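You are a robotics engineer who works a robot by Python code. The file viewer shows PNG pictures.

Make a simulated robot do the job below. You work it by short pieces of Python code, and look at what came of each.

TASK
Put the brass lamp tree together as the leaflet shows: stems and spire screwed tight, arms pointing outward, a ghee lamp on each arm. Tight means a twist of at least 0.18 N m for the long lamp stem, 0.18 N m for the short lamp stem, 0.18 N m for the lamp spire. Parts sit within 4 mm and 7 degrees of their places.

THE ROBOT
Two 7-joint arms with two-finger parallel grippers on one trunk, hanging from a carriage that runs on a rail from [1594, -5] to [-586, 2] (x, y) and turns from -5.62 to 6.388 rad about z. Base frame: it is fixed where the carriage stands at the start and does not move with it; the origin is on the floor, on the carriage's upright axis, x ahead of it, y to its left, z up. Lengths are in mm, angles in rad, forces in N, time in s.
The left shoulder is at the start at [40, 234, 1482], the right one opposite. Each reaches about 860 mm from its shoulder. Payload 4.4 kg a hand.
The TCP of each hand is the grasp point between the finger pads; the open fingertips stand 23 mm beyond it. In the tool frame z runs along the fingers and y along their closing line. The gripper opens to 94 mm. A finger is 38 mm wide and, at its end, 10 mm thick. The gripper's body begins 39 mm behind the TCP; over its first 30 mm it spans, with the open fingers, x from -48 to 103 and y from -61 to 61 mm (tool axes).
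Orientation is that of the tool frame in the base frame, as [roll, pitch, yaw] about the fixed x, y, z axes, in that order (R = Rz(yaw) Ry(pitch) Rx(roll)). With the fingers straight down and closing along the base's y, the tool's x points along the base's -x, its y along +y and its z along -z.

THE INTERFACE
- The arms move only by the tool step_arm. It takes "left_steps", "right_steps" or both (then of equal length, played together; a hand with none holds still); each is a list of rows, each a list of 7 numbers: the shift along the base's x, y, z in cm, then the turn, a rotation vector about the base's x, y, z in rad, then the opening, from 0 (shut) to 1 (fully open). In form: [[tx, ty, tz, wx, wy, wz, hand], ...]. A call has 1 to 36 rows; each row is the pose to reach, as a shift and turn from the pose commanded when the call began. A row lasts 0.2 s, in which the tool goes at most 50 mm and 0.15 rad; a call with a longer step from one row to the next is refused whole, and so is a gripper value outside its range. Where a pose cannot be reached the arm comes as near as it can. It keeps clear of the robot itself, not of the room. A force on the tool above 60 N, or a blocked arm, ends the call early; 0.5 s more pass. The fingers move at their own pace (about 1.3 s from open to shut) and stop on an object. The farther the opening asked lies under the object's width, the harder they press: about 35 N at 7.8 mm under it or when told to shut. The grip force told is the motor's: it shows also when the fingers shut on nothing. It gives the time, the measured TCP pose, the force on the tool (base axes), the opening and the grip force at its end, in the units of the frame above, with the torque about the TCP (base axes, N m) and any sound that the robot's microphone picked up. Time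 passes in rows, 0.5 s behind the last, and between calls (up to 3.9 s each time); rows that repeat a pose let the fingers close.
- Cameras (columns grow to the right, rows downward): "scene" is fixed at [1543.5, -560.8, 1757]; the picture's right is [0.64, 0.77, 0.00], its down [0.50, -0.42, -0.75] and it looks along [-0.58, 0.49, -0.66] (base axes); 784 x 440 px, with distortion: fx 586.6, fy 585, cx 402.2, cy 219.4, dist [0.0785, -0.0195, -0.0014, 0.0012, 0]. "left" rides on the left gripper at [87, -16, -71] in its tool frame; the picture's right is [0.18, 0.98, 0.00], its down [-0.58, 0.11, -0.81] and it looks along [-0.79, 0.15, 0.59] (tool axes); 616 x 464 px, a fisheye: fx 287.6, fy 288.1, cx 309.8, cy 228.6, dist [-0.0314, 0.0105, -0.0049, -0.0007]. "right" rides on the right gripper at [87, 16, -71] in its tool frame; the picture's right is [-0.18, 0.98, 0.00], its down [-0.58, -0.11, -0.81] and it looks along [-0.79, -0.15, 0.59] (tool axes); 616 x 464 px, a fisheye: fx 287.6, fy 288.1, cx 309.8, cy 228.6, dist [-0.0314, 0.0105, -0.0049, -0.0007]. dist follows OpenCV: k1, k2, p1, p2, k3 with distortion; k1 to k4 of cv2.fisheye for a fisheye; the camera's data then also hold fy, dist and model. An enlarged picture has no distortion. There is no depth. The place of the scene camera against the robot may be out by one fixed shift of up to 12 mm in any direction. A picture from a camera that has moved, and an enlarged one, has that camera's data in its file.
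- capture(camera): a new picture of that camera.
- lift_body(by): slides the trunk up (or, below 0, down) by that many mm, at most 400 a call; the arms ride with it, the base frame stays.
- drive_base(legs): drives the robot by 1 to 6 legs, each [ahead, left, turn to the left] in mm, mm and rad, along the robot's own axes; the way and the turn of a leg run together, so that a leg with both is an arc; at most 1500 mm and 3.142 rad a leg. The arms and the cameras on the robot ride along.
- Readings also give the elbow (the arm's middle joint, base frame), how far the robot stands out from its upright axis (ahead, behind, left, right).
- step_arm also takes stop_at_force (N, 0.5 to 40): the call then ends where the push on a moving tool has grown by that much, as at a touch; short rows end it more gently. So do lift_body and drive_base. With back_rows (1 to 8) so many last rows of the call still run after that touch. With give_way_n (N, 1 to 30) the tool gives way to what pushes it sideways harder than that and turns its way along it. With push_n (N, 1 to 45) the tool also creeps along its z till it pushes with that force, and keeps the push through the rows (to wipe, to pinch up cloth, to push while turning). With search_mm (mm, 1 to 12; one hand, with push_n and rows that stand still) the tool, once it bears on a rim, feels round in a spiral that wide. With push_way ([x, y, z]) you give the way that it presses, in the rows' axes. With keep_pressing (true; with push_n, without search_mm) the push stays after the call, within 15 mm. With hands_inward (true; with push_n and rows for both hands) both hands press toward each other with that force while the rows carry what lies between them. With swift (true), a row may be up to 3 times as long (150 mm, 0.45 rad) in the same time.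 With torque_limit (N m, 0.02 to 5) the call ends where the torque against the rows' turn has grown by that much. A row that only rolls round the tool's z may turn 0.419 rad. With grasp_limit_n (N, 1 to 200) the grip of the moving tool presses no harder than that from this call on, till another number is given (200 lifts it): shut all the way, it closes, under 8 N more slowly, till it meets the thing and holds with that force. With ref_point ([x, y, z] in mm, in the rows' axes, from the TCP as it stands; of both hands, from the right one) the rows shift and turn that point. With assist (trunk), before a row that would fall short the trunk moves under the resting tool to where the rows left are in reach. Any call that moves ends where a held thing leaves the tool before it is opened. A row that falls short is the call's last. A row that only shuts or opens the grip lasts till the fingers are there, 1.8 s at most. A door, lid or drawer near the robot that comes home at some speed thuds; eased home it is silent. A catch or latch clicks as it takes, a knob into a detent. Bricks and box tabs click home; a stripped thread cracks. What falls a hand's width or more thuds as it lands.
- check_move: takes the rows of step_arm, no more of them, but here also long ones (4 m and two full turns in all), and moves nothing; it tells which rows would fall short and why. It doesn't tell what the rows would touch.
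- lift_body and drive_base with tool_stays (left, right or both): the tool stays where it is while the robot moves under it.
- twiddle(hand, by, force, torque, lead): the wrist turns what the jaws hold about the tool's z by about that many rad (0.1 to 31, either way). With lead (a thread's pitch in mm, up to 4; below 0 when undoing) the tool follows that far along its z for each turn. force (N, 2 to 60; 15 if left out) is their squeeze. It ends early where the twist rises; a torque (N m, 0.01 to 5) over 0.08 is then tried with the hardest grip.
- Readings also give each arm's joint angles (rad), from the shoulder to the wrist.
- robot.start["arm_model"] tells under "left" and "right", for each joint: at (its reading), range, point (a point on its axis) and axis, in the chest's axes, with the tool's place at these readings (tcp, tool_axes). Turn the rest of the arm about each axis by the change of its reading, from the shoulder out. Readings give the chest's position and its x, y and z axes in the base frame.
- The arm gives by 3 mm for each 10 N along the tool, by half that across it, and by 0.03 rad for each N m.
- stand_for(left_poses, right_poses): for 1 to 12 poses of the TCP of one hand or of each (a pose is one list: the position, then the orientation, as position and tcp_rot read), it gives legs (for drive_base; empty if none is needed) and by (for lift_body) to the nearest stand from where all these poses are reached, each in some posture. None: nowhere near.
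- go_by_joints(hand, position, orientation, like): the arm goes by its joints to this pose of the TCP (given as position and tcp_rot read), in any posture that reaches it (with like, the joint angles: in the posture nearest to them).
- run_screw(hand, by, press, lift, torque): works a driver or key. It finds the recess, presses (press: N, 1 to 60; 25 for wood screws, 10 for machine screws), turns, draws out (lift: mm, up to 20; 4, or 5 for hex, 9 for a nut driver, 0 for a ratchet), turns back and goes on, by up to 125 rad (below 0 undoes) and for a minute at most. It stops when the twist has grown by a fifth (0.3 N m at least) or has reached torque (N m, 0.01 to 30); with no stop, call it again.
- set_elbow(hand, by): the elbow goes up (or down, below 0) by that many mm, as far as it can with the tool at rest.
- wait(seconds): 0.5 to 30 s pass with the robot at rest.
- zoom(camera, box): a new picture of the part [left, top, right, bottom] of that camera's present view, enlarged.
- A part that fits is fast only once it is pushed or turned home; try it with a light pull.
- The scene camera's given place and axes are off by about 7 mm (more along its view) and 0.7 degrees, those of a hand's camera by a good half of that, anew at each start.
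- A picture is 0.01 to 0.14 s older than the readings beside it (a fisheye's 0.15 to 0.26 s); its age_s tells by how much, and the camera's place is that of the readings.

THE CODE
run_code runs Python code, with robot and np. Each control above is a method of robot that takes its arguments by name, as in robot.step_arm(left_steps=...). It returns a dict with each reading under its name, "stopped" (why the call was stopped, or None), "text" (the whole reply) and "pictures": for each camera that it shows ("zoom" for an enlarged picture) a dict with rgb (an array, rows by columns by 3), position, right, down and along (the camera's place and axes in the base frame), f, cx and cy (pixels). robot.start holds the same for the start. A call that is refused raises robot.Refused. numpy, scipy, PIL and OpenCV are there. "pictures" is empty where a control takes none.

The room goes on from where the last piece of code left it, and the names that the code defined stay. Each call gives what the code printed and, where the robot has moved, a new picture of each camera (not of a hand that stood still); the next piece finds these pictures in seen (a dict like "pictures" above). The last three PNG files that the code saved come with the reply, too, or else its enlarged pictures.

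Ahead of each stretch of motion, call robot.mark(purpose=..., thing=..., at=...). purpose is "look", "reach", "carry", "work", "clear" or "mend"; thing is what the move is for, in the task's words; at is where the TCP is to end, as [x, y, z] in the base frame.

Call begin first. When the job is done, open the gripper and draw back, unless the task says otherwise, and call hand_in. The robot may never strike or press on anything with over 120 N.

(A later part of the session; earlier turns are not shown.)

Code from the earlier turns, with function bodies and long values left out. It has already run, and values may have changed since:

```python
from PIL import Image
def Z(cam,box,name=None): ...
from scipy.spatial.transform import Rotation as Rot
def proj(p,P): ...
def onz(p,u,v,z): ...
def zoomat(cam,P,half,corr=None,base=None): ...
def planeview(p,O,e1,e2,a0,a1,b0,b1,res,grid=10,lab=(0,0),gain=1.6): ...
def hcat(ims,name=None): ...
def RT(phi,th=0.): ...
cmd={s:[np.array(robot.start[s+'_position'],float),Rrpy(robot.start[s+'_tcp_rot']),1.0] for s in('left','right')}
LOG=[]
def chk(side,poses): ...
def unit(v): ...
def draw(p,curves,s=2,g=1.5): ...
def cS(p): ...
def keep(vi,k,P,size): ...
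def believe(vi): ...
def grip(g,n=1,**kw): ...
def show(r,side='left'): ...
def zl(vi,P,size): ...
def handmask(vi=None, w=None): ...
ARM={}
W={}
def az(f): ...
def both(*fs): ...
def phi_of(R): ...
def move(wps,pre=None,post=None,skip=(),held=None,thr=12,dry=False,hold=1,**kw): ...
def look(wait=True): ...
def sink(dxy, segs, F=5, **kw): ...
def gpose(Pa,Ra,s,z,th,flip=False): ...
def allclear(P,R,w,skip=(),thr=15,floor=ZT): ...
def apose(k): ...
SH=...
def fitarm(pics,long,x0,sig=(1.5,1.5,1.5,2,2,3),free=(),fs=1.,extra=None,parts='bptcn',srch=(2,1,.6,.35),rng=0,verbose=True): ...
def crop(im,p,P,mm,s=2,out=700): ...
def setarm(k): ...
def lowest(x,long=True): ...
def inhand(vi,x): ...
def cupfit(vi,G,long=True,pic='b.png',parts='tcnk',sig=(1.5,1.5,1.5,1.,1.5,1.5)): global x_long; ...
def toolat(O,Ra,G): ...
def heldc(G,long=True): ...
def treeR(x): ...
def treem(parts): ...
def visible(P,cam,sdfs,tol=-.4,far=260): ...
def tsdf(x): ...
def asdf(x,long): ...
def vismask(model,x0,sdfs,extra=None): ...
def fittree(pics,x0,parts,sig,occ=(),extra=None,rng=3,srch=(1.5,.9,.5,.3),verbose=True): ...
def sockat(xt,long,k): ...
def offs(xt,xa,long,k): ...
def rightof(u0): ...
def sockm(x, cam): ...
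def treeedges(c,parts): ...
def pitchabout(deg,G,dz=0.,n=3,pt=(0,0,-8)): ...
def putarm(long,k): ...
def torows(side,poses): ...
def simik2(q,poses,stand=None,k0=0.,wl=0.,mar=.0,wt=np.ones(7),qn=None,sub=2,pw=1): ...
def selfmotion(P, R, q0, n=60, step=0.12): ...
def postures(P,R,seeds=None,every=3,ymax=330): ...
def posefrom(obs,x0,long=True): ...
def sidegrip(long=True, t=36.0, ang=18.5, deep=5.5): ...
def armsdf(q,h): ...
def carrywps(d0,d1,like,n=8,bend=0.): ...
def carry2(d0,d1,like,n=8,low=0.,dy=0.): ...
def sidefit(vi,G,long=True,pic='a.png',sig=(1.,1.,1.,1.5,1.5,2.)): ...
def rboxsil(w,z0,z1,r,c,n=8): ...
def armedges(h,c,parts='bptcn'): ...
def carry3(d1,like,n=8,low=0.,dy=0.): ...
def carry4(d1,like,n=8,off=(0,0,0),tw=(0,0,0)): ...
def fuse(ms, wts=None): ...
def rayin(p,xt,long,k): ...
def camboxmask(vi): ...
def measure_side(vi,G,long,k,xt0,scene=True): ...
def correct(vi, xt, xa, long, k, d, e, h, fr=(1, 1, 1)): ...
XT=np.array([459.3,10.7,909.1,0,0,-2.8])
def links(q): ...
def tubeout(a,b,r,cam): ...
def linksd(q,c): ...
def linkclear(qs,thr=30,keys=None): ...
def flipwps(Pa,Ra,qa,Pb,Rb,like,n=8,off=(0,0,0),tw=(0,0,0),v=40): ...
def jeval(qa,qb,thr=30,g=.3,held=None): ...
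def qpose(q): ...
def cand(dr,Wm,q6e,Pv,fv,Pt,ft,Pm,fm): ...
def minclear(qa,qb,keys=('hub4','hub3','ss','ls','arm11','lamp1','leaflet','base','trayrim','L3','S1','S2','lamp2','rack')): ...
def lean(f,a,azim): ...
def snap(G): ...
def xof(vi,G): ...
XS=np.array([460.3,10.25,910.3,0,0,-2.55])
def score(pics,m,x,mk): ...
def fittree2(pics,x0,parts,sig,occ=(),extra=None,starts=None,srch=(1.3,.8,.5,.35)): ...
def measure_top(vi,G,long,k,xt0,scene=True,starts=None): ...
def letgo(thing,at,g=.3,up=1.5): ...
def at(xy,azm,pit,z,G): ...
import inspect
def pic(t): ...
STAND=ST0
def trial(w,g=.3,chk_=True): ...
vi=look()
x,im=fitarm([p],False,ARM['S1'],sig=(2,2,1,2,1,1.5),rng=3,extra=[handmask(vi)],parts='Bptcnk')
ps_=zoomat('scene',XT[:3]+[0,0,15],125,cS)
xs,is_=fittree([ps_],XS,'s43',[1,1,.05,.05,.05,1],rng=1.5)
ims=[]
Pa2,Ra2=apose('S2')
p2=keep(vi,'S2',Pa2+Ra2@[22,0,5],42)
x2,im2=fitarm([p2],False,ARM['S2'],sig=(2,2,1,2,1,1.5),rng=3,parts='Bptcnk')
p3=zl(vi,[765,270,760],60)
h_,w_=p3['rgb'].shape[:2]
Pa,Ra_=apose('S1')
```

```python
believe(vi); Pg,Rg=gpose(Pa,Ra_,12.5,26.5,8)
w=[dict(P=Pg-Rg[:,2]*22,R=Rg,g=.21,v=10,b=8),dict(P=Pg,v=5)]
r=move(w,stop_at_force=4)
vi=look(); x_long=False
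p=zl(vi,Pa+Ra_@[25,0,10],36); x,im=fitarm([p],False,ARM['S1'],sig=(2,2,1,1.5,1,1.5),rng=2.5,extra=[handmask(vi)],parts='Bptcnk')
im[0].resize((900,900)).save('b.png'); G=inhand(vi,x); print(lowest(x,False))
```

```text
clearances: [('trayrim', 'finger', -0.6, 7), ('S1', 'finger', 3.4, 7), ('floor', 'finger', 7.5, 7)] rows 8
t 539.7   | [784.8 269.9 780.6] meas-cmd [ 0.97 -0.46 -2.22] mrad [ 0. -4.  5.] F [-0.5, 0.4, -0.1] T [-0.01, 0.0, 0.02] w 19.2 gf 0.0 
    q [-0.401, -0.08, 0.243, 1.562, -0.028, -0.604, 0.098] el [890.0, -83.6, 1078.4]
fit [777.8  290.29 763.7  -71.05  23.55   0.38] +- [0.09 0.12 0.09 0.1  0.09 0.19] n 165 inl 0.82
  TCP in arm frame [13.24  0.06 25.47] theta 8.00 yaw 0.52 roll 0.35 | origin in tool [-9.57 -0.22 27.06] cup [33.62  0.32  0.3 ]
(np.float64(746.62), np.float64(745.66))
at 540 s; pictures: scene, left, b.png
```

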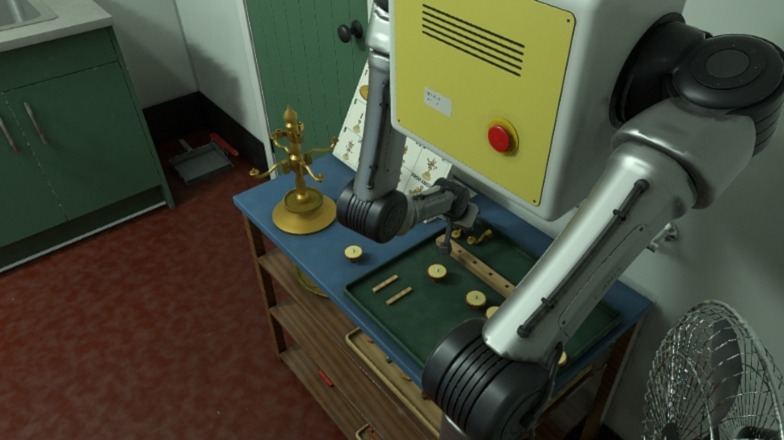

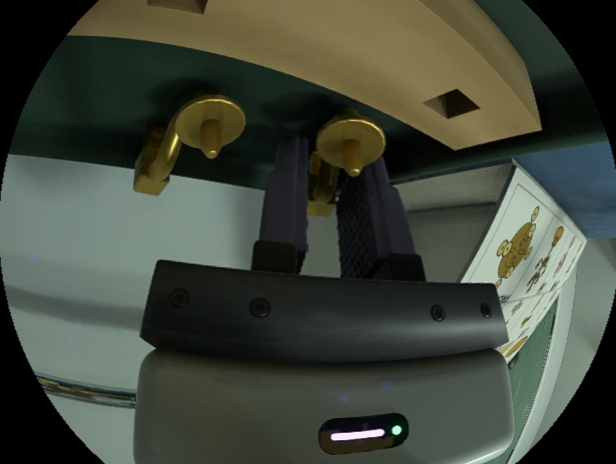

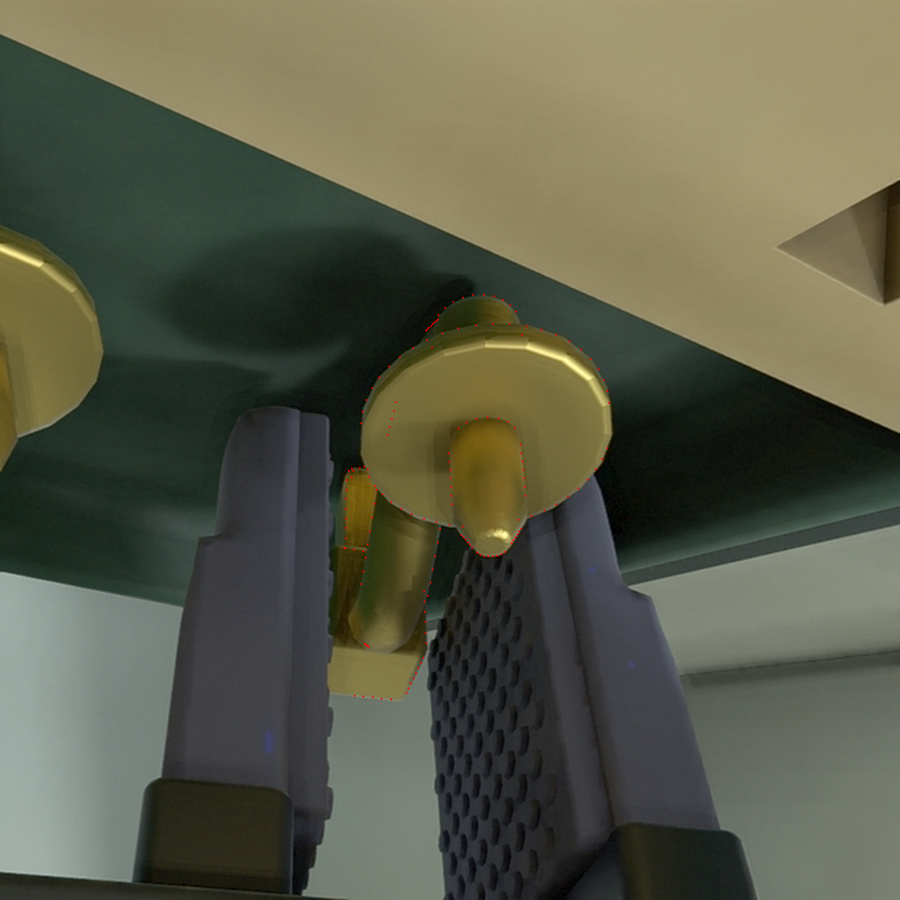

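```python
Gopen=G
r=grip(0.); W.pop('S1',None)
vi=look(); G,x=cupfit(vi,G,False); G=snap(G); print(G[0].round(2))
if 9<r['left_gripper_width']<13:
    robot.mark(purpose='carry',thing='short lamp arm',at=[502,8,1028])
    r=robot.lift_body(by=75); last=r; LOG.append(r); show(r); print(r['chest position'],r['stopped'])
    cmd['left'][0]=cmd['left'][0]+[0,0,75]; STAND=(STAND[0],STAND[1],STAND[2],STAND[3]+75)
    vi=look(); G,x=cupfit(vi,G,False); G=snap(G); print(G[0].round(2))
    O,Ra=sockat(XT,False,0); Pt,Rt=toolat(O+[0,0,23],Ra,G); print(Pt,phi_of(Rt))
    for dz in (23,10,0):
        P_,R_=toolat(O+[0,0,dz],Ra,G); print(dz,allclear(P_,R_,12,thr=15))
    w=[dict(P=np.array([720,190,915.]),R=RT(-60,20),b=50),dict(P=np.array([590,70,1040.]),R=RT(-25,8),b=40),dict(P=Pt+[40,5,8],R=Rt,v=30,b=22),dict(P=Pt,R=Rt,v=12)]
    ps=move(w,held=heldc(G,False),dry=True,thr=25); qs=simik2(last['left_joint angles'],ps); print(qs[::3].round(2)); linkclear(qs)
```

```text
t 540.9   | [784.  269.9 781.4] meas-cmd [ 0.17 -0.46 -1.42] mrad [-0. -5.  4.] F [0.2, 0.9, 0.1] T [0.0, 0.03, 0.02] w 12.2 gf 35.5 
    q [-0.403, -0.08, 0.243, 1.562, -0.028, -0.604, 0.098] el [890.0, -83.6, 1078.4]
    {'left_mean force': [-0.16, 0.04, 0.06], 'right_mean force': [0.09, 0.44, -0.29]}
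fit [777.17 290.56 764.7  -70.98  24.12   0.42] +- [0.13 0.11 0.16 0.18 0.16 0.2 ] n 112 inl 0.94
  TCP in arm frame [13.27  0.11 25.11] theta 7.42 yaw 0.40 roll 0.34 | origin in tool [-9.91 -0.13 26.62] cup [33.55  0.31  0.28]
[-9.91  0.   26.62]
t 542.9   | [783.2 270.3 855.1] meas-cmd [-0.63 -0.06 72.28] mrad [-0. -5.  4.] F [-0.3, 0.5, -0.8] T [0.01, -0.02, 0.01] w 12.1 gf 35.3 
    q [-0.4, -0.079, 0.243, 1.557, -0.026, -0.602, 0.096] el [889.8, -81.9, 1154.5]
[1102.2, -3.3, 1511.4] None
fit [776.9  291.49 838.6  -71.03  24.2    0.38] +- [0.13 0.12 0.16 0.19 0.16 0.2 ] n 119 inl 0.91
  TCP in arm frame [13.31  0.1  25.09] theta 7.32 yaw 0.43 roll 0.32 | origin in tool [-10.01  -0.14  26.58] cup [33.5   0.32  0.32]
[-10.01   0.    26.58]
[ 503.52    7.72 1050.19] -3.8500000000000005
23 ('tip 284.7 cam 353.9 wall 403', [('spire', 'finger', 6.8)])
10 ('tip 271.7 cam 340.9 wall 403', [('spire', 'finger', 7.8), ('hub3', 'finger', 11.2)])
0 ('tip 261.7 cam 330.9 wall 403', [('hub3', 'finger', 1.3), ('spire', 'finger', 8.3), ('spire', 'box', 8.5)])
  clearances: [('hub3', 'held', 4.6, 16), ('spire', 'finger', 6.1, 16), ('spire', 'held', 7.5, 16), ('ss', 'held', 22.2, 16), ('ss', 'finger', 23.1, 16), ('hub3', 'finger', 24.1, 16)] rows 17
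[[-0.42 -0.08  0.25  1.59 -0.02 -0.64  0.1 ]
 [-0.55 -0.04  0.36  1.84  0.1  -0.95  0.15]
 [-0.64 -0.01  0.6   2.04  0.28 -1.25  0.3 ]
 [-0.68  0.04  0.88  2.1   0.46 -1.52  0.48]
 [-0.66  0.05  1.05  2.04  0.51 -1.58  0.62]
 [-0.65  0.11  1.08  1.94  0.54 -1.56  0.59]]
  links: [] elbow y max -89.0 q2 min -0.08
at 543 s; pictures: scene, right, left, b.png
```

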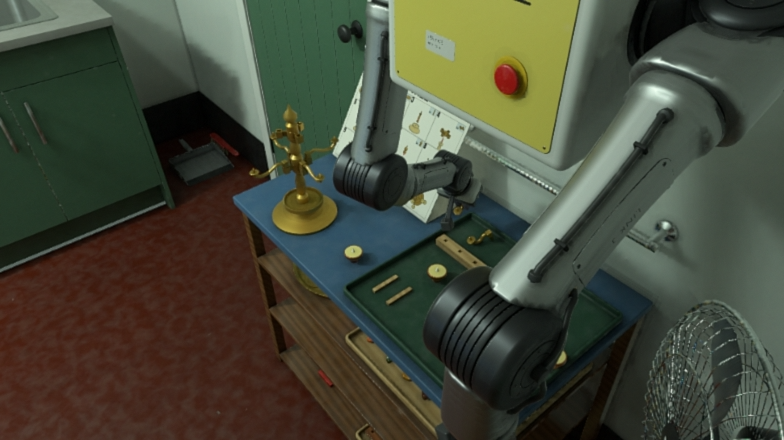

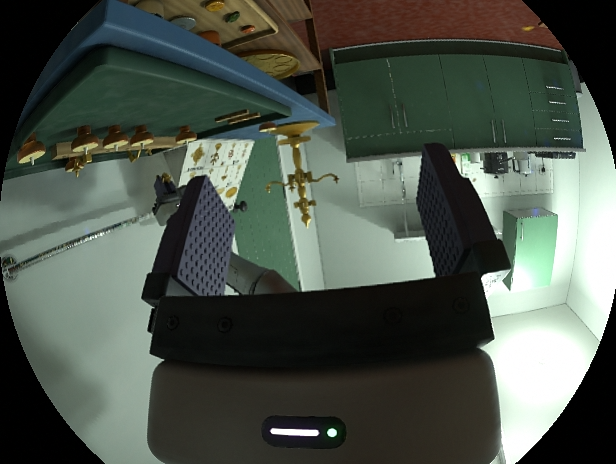

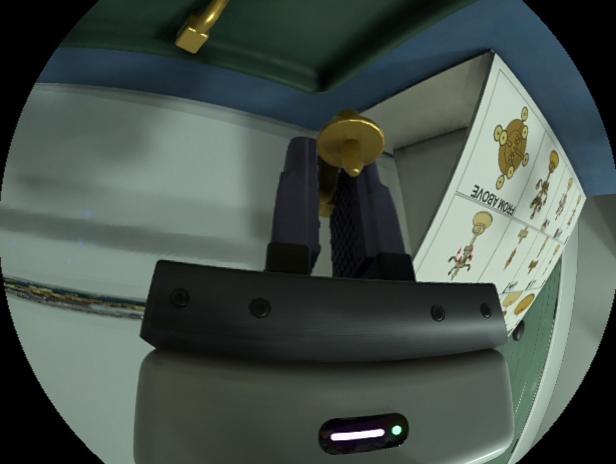

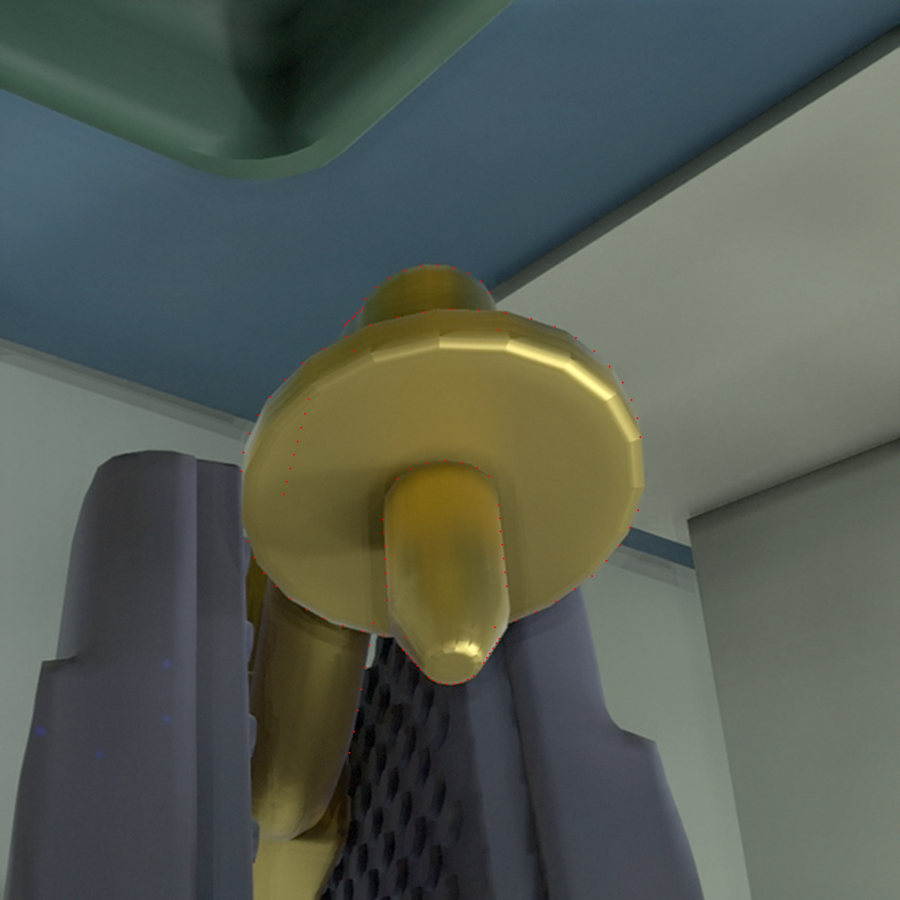

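```python
def withth(G,th,long):
    cup=G[0]+G[1]@[SH[long]['S'],0,20.6]; R_=RT(0,th).T; O_=cup-R_@[SH[long]['S'],0,20.6]; O_[1]=0.; return O_,R_
G=withth(G,7.7,False); Pt,Rt=toolat(O+[0,0,23],Ra,G)
w=[dict(P=np.array([720,190,915.]),R=RT(-60,20),b=50),dict(P=np.array([590,70,1040.]),R=RT(-25,8),b=40),dict(P=Pt+[40,3,8],R=Rt,v=28,b=20),dict(P=Pt,R=Rt,v=10)]
r=move(w,held=heldc(G,False),thr=15)
if not r['stopped']:
    vi=look(); d,e,G2,xt,xa,ds=measure_top(vi,G,False,0,XT); print(d,e,ds,xt)
```

```text
clearances: [('hub3', 'held', 4.6, 16), ('spire', 'finger', 6.0, 16), ('spire', 'held', 7.5, 16)] rows 17
t 547.2   | [ 503.     6.3 1049. ] meas-cmd [-0.55 -1.42 -1.41] mrad [ 4. -3.  6.] F [-0.2, 0.1, -0.8] T [0.0, -0.02, 0.02] w 12.1 gf 34.9 
    q [-0.653, 0.126, 1.079, 1.911, 0.553, -1.532, 0.592] el [792.7, -182.5, 1210.4]
fit [ 490.16    7.67 1023.7    -4.02    0.35    0.47] +- [0.11 0.12 0.18 0.17 0.16 0.15] n 117 inl 0.95
  TCP in arm frame [13.3  -0.01 25.11] theta 7.35 yaw 0.45 roll 0.26 | origin in tool [-9.98 -0.22 26.61] cup [33.52  0.24  0.33]
fit [458.3    9.3  909.83   0.04  -0.26  -2.22] +- [0.09 0.02 0.09 0.01 0.02 0.05] n 466 inl 0.72
   scores [0.65, 0.65, 0.65, 0.56, 0.52, 0.48, 0.45, 0.39, 0.35, 0.24, 0.22]
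  peg tip - socket (radial, sideways, height) [1.23 0.12 3.43] yaw/pitch/roll [-0.31  0.6   0.16]
fit [ 491.01   11.99 1024.1    -3.62    0.37    0.23] +- [0.63 0.45 0.41 0.29 0.28 0.3 ] n 29 inl 0.59
  peg tip - socket (radial, sideways, height) [0.59 1.76 3.5 ] yaw/pitch/roll [0.28 0.37 0.23]
  scene - hand: across 1.23 (dir [0.42 0.91]), up 0.72
[1.23 0.12 3.43] [-0.31  0.6   0.16] [0.59 1.76 3.5 ] [458.3    9.3  909.83   0.04  -0.26  -2.22]
at 548 s; pictures: scene, left, a.png
```

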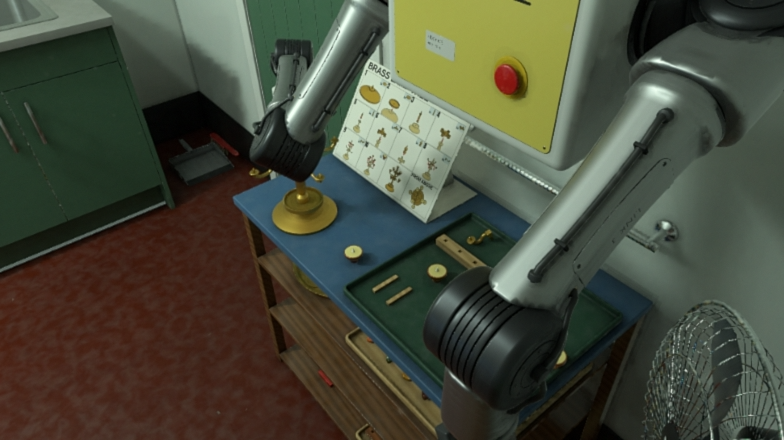

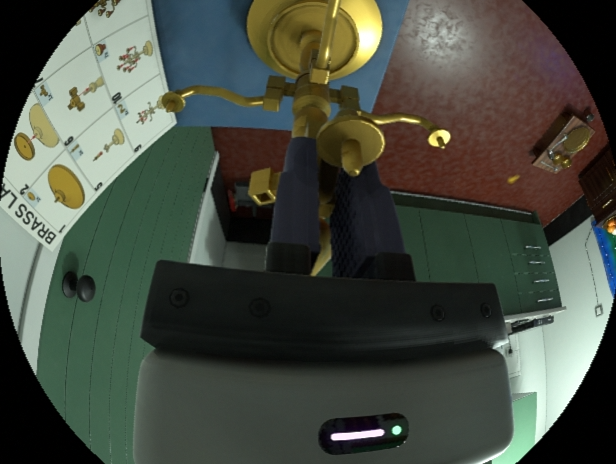

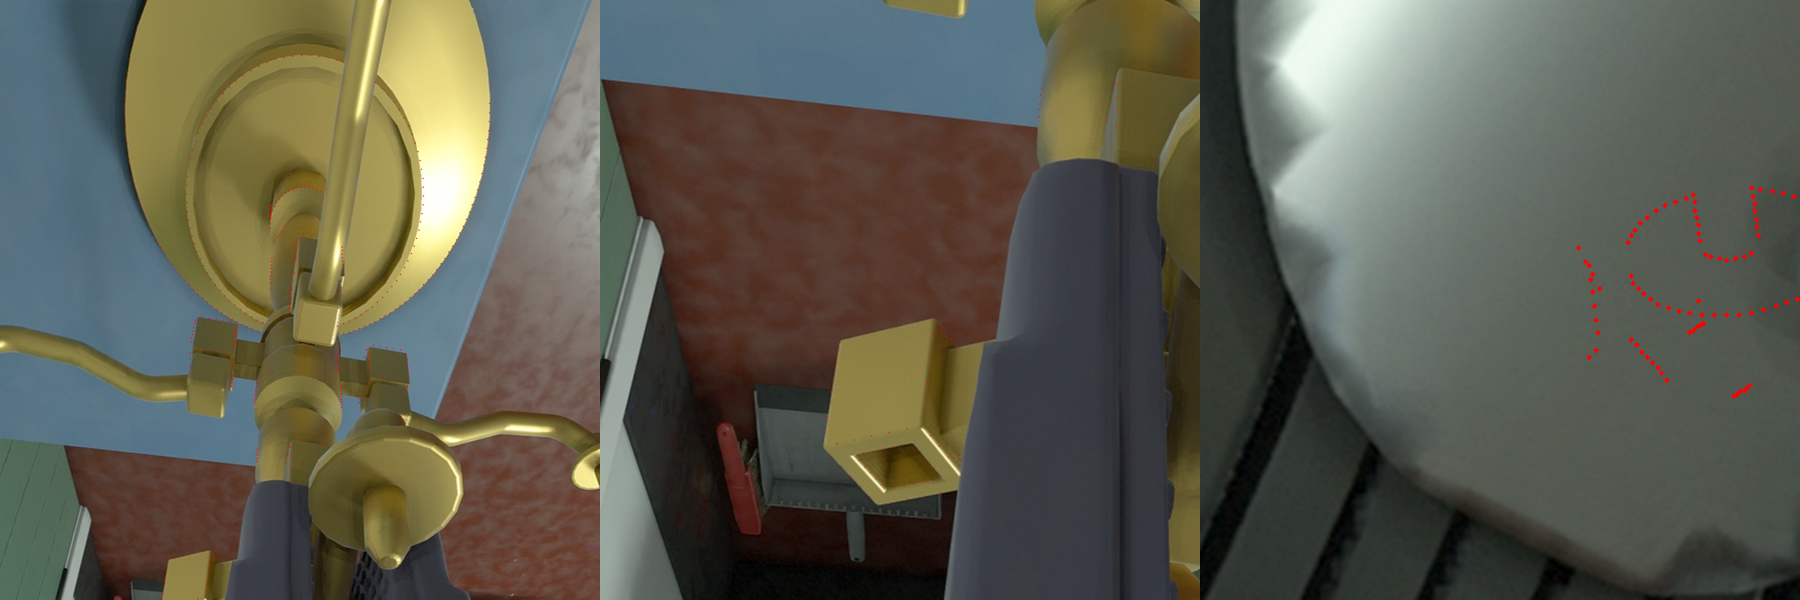

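```python
cr=robot.capture(camera='right')['pictures']['right']
O,Ra=sockat(XT,False,0); u,v=proj(cr,O+[0,0,5]); print(u,v)
pz=Z('right',[int(u-22),int(v-22),int(u+22),int(v+22)]); print(pz['f'],pz['rgb'].shape,np.linalg.norm(pz['position']-O))
Image.fromarray(pz['rgb']).rotate(180).resize((1000,1000),Image.BICUBIC).save('a.png')
```

```text
301.3950925556748 210.4917855644086
2297.9 (616, 616, 3) 882.7174316607221
at 548 s; pictures: a.png
```

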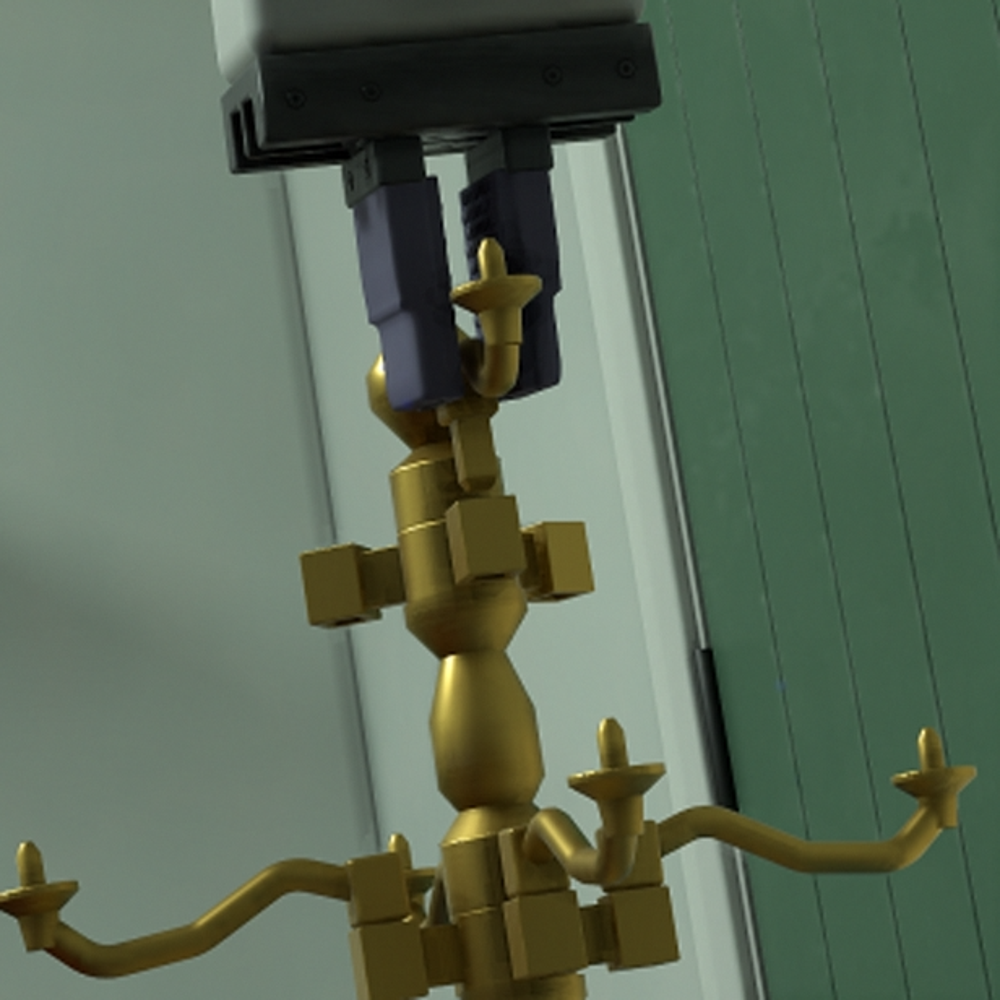

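```python
XR=[None]
def rzoom(P,half=20):
    cr=robot.capture(camera='right')['pictures']['right']; u,v=proj(cr,P); return Z('right',[int(u-half),int(v-half),int(u+half),int(v+half)])
def rightcheck(xt,xa,long,k,dh,parts='Bptcn',pic='b.png'):
    O_,R_=sockat(xt,long,k); pz=rzoom(O_+[0,0,-5]); cm=camboxmask(vi); occ=[(asdf(xa,long),2.)]
    x0=XT.copy() if XR[0] is None else XR[0]
    xs,is_=fittree([pz],x0,'s43',[3,3,3,.3,.3,1],occ=occ,extra=None,rng=9 if XR[0] is None else 2,srch=(2,1.2,.8,.6)); XR[0]=xs
    x0=xa.copy(); x0[:3]+=sockat(xs,long,k)[0]-O_
    xas,ia=fitarm([pz],long,x0,sig=(1,1,1,.3,.3,.3),parts=parts,extra=[both(cm,lambda P,p: visible(P,p['position'],[(tsdf(xs),.3)]))],rng=2,srch=(1.5,1,.7))
    ds,es=offs(xs,xas,long,k); u=rayin(pz,xs,long,k); e1=unit(np.cross([0,0,1],u)); e2=np.cross(u,e1)
    print('  right - hand: across %.2f (dir %s), up %.2f'%((ds-dh)@e1,e1[:2].round(2),(ds-dh)@e2))
    if pic: hcat([crop(is_[0],pz,sockat(xs,long,k)[0]+[0,0,5],45,out=900).rotate(180),crop(ia[0],pz,sockat(xs,long,k)[0]+[0,0,15],45,out=900).rotate(180)]).save(pic)
    return ds
dr=rightcheck(xt,xa,False,0,d)
```

```text
fit [462.02   6.   910.67  -0.18  -0.12  -2.93] +- [1.04 0.3  0.14 0.07 0.13 0.17] n 338 inl 0.62
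fit [ 492.22    4.72 1024.62   -3.87    0.13    0.2 ] +- [0.92 0.29 0.21 0.17 0.18 0.23] n 140 inl 0.73
  peg tip - socket (radial, sideways, height) [-0.61  0.6   3.59] yaw/pitch/roll [0.11 0.25 0.37]
  right - hand: across 0.06 (dir [0.22 0.97]), up -0.15
at 548 s; pictures: b.png
```

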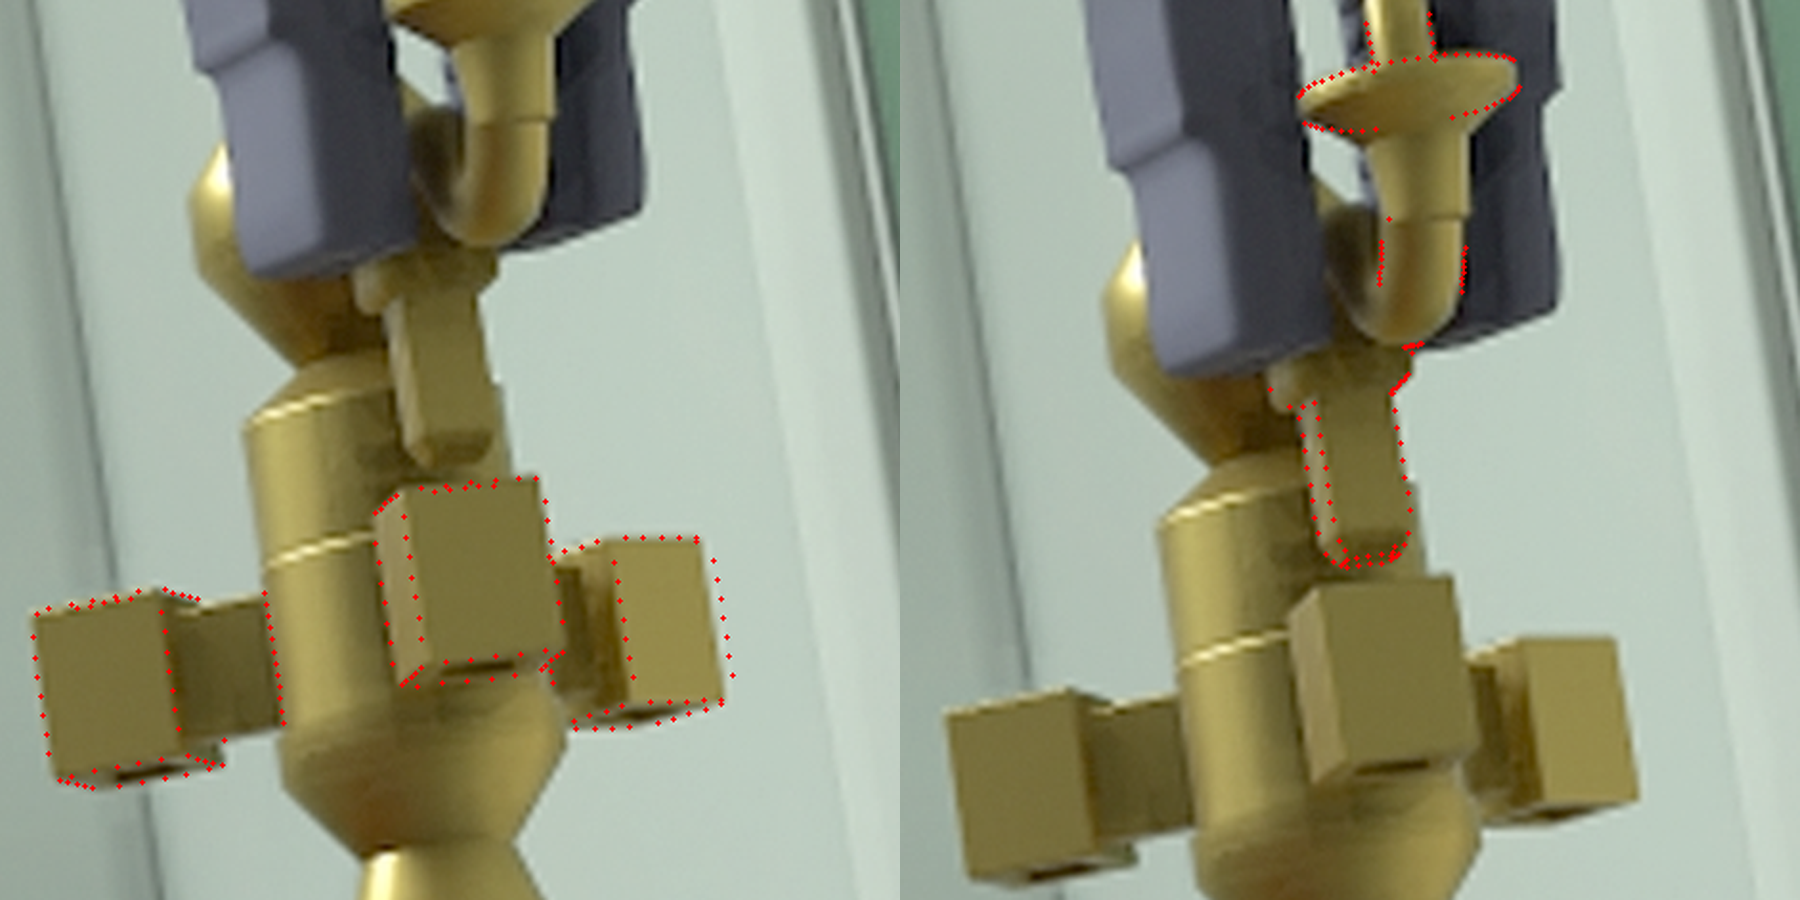

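```python
robot.mark(purpose='work',thing='short lamp arm',at=[502,6,1028])
dd=Ra@[-1.0,-.1,0]
r=sink([dd[0],dd[1],-1.2],[(5,1.),(17,1.5)],F=7)
vi=look(); d,e,G2,xt,xa,ds=measure_top(vi,G,False,0,xt,scene=False); dr=rightcheck(xt,xa,False,0,d,parts='Btcn')
```

```text
t 551.9 STOP: stopped in row 18 (left hand): the force on the tool changed by as much as was asked; the commanded pose now lies on the row's line, as far along as the tool got | [ 501.4    6.5 1028.8] meas-cmd [-1.21 -1.19  0.05] mrad [ 3. -1.  6.] F [-0.7, 0.0, 0.7] T [-0.01, 0.0, 0.01] w 12.1 gf 34.8 
    q [-0.637, 0.12, 1.059, 1.857, 0.532, -1.485, 0.576] el [797.0, -171.5, 1203.4]
    went -20.1
fit [ 489.07    7.78 1003.83   -3.89    0.23    0.55] +- [0.1  0.12 0.18 0.17 0.16 0.15] n 119 inl 0.91
  TCP in arm frame [13.29  0.02 25.18] theta 7.48 yaw 0.33 roll 0.41 | origin in tool [-9.9  -0.24 26.69] cup [33.54  0.18  0.32]
fit [458.43   9.61 909.51  -0.01  -0.28  -2.27] +- [0.15 0.03 0.11 0.02 0.04 0.14] n 412 inl 0.68
   scores [0.67, 0.67, 0.67, 0.67, 0.67, 0.57, 0.56, 0.51, 0.46, 0.4, 0.34]
  peg tip - socket (radial, sideways, height) [  0.    -0.25 -16.13] yaw/pitch/roll [-0.24  0.5   0.13]
fit [456.21   7.47 911.58  -0.31  -0.27  -2.6 ] +- [0.88 0.26 0.1  0.06 0.11 0.15] n 333 inl 0.76
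fit [ 486.97    5.49 1005.86   -3.57    0.1     0.08] +- [0.93 0.37 0.27 0.28 0.26 0.24] n 85 inl 0.71
  peg tip - socket (radial, sideways, height) [  0.17  -0.39 -16.18] yaw/pitch/roll [0.07 0.39 0.37]
  right - hand: across -0.10 (dir [0.23 0.97]), up -0.01
at 553 s; pictures: scene, left, a.png, b.png
```

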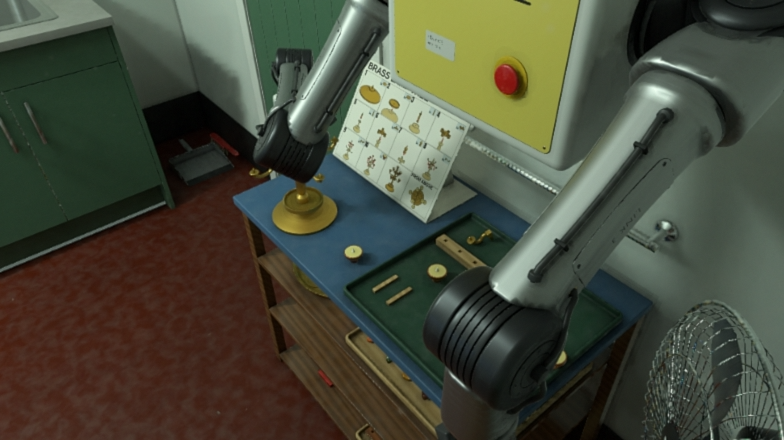

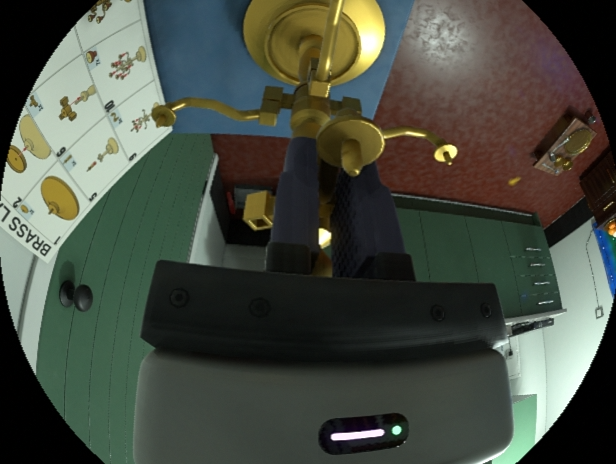

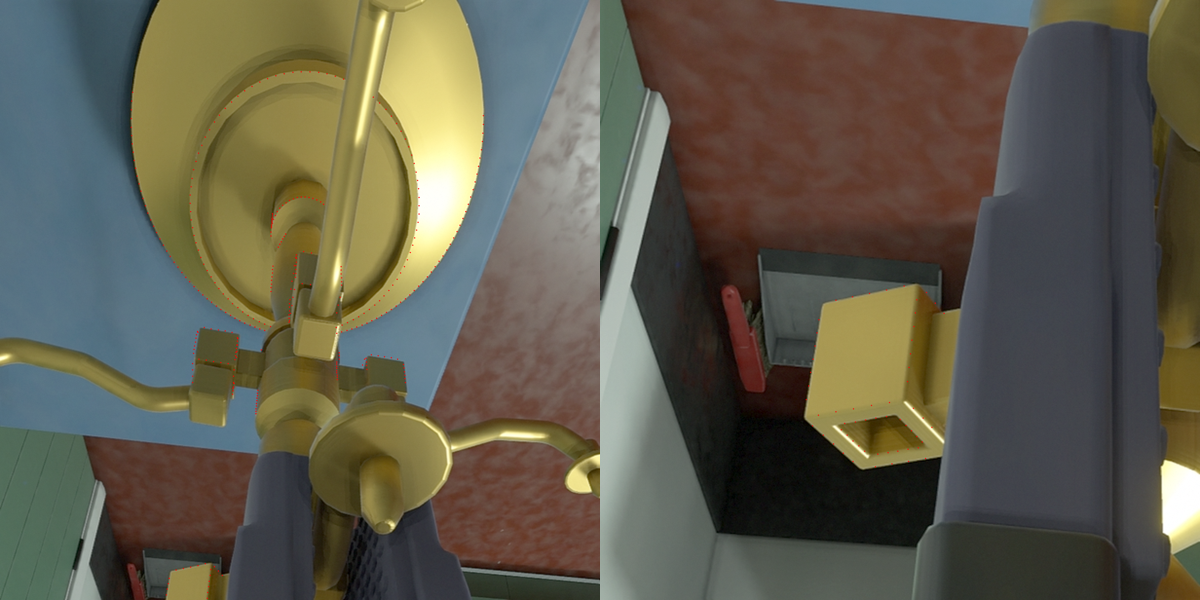

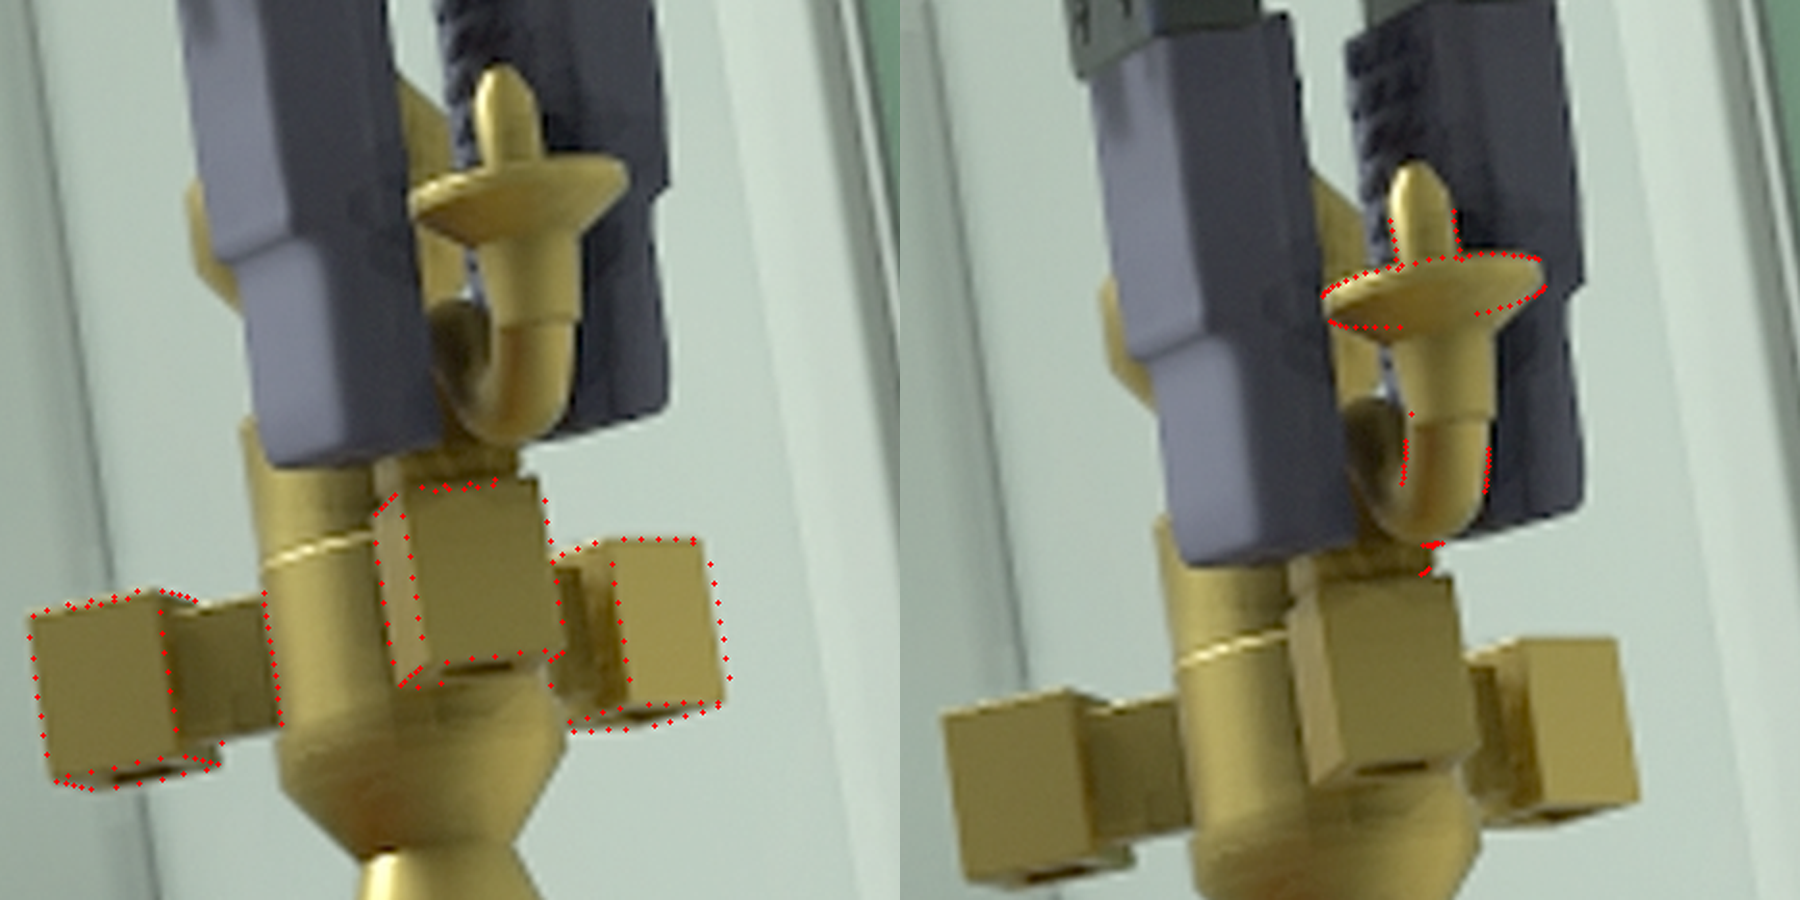

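```python
putarm(False,0)
P0,R0,g0=cmd['left']; q0=last['left_joint angles']; zt=-R0[:,2]
Pa,Ra_=apose('S2'); Pg,Rg=gpose(Pa,Ra_,12.5,26.5,8); Pp=Pg-Rg[:,2]*20+[0,0,22]; print(Pp)
out=P0+zt*40+[2,0,1.5]
w=[dict(P=out,R=R0,v=16,b=12),dict(P=np.array([570,40,1075.]),R=RT(-12,6),v=30,b=35),dict(P=np.array([640,130,1000.]),R=RT(-50,8),b=50),dict(P=np.array([770,220,890.]),R=RT(-95,20),b=50),dict(P=Pp,R=Rg,v=25)]
ps=trial(w)
assert 'every row' in chk('left',ps)
r=letgo('short lamp arm',out)
robot.mark(purpose='reach',thing='short lamp arm',at=[float(v) for v in np.round(Pg)])
r=move(w,thr=14)
vi=look(); x_long=False
p=keep(vi,'S2',Pa+Ra_@[22,0,5],42); x,im=fitarm([p],False,ARM['S2'],sig=(2,2,1,2,1,1.5),rng=3,extra=[handmask(vi)],parts='Bptcnk')
im[0].resize((900,900)).save('b.png'); G=inhand(vi,x); print(lowest(x,False))
Image.fromarray(rzoom(XT[:3]+[0,0,70],26)['rgb']).rotate(180).resize((900,900),Image.BICUBIC).save('a.png')
```

```text
[840.49 272.24 821.67]
  clearances: [('arm00', 'finger', 7.6, 0), ('spire', 'finger', 11.4, 0)] rows 22
  q3 [ 1.07  1.09  1.    0.85  0.69  0.53  0.38  0.23  0.1  -0.01 -0.14] 
  q2 [0.12 0.12 0.07 0.06 0.09 0.11 0.12 0.15 0.18 0.2  0.24] 
  ely [-178. -185. -188. -188. -181. -173. -165. -149. -127. -103.  -71.] q7 end -0.51
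every row is in reach
  clearances: [('arm00', 'finger', 7.6, 0), ('spire', 'finger', 11.4, 0)] rows 22
t 559.2   | [841.3 272.4 819.5] meas-cmd [ 0.81  0.16 -2.17] mrad [-5. -1.  0.] F [0.0, -0.4, 0.7] T [-0.04, -0.05, -0.02] w 27.8 gf 0.1 
    q [-0.349, 0.257, -0.183, 1.391, 0.506, -0.489, -0.49] el [778.7, -62.0, 1159.8]
fit [ 855.27  301.93  762.28 -113.23   23.92   -0.42] +- [0.07 0.18 0.13 0.15 0.12 0.31] n 177 inl 0.79
  TCP in arm frame [ 6.39 -1.37 66.08] theta 7.69 yaw 0.21 roll -0.52 | origin in tool [ 2.51 -0.79 66.35] cup [45.85 -0.81 39.81]
(np.float64(745.23), np.float64(744.02))
at 560 s; pictures: scene, left, b.png, a.png
```

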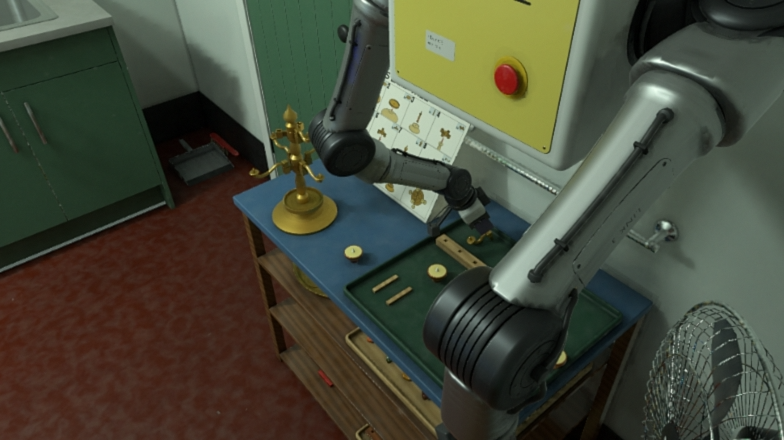

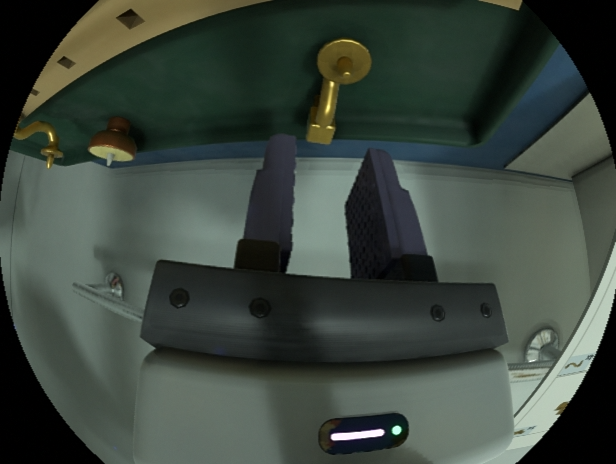

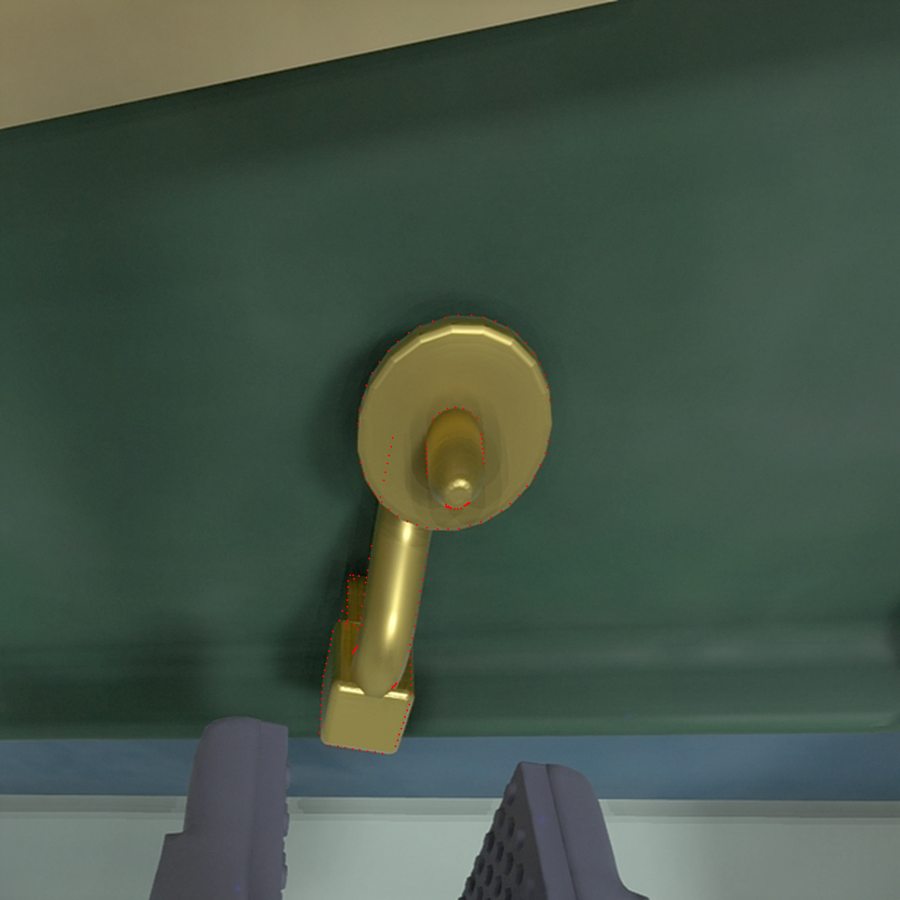

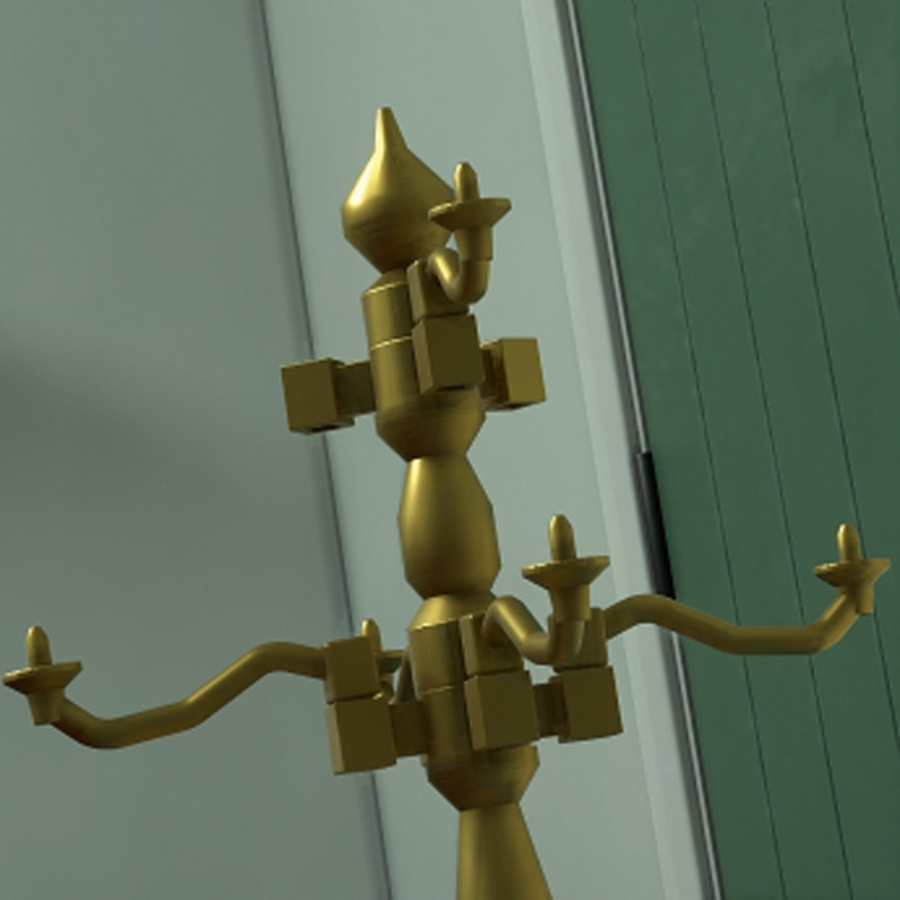

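```python
ARM['S2']=list(x[:5])+[0]; setarm('S2'); Pa,Ra_=apose('S2')
pl=keep(vi,'lampB',[1025.7,297,765],40)
believe(vi); Pg,Rg=gpose(Pa,Ra_,12.5,26.8,8)
w=[dict(P=Pg-Rg[:,2]*22,R=Rg,g=.24,v=10,b=8),dict(P=Pg,v=5)]
r=move(w,stop_at_force=4)
vi=look(); x_long=False
p=zl(vi,Pa+Ra_@[25,0,10],36); x,im=fitarm([p],False,ARM['S2'],sig=(2,2,1,1.5,1,1.5),rng=2.5,extra=[handmask(vi)],parts='Bptcnk')
im[0].resize((700,700)).save('a.png'); Gopen=inhand(vi,x); print(lowest(x,False))
if not r['stopped'] and abs(Gopen[0][1])<1.5 and abs(Gopen[0][0]+9.5)<2.5 and 26<Gopen[0][2]<30.5:
    r=grip(0.); W.pop('S2',None)
    vi=look(); G,x=cupfit(vi,G if False else Gopen,False); G=snap(G); print(G[0].round(2))
```

```text
clearances: [('S2', 'finger', 4.8, 5), ('floor', 'finger', 6.3, 6)] rows 7
t 562.0   | [846.4 281.6 782. ] meas-cmd [-0.07  0.15  0.29] mrad [ 6.  1. -4.] F [0.9, -0.3, -0.3] T [0.01, 0.0, -0.02] w 22.6 gf 0.1 
    q [-0.246, 0.258, -0.271, 1.176, 0.593, -0.351, -0.55] el [779.5, -23.5, 1149.5]
fit [ 854.76  302.3   763.61 -112.72   23.74    0.48] +- [0.05 0.14 0.08 0.11 0.09 0.19] n 174 inl 0.81
  TCP in arm frame [12.78 -0.01 26.39] theta 8.50 yaw -0.70 roll 0.35 | origin in tool [-8.74 -0.01 27.99] cup [34.22 -0.46  0.83]
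(np.float64(746.54), np.float64(745.45))
t 563.3   | [846.5 281.6 782. ] meas-cmd [0.03 0.15 0.29] mrad [ 6.  1. -4.] F [1.0, -0.7, 0.4] T [-0.01, 0.0, 0.01] w 12.3 gf 34.7 
    q [-0.246, 0.258, -0.271, 1.176, 0.593, -0.351, -0.55] el [779.5, -23.5, 1149.5]
    {'left_mean force': [0.0, 0.14, 0.05], 'right_mean force': [-0.38, 0.05, -0.19]}
fit [ 854.82  302.2   764.01 -112.96   24.22   -0.01] +- [0.11 0.13 0.17 0.18 0.17 0.19] n 112 inl 0.96
  TCP in arm frame [12.77 -0.14 26.04] theta 8.04 yaw -0.49 roll -0.06 | origin in tool [-9.   -0.01 27.57] cup [34.17 -0.42  0.77]
[-9.    0.   27.57]
at 564 s; pictures: scene, left, a.png, b.png
```

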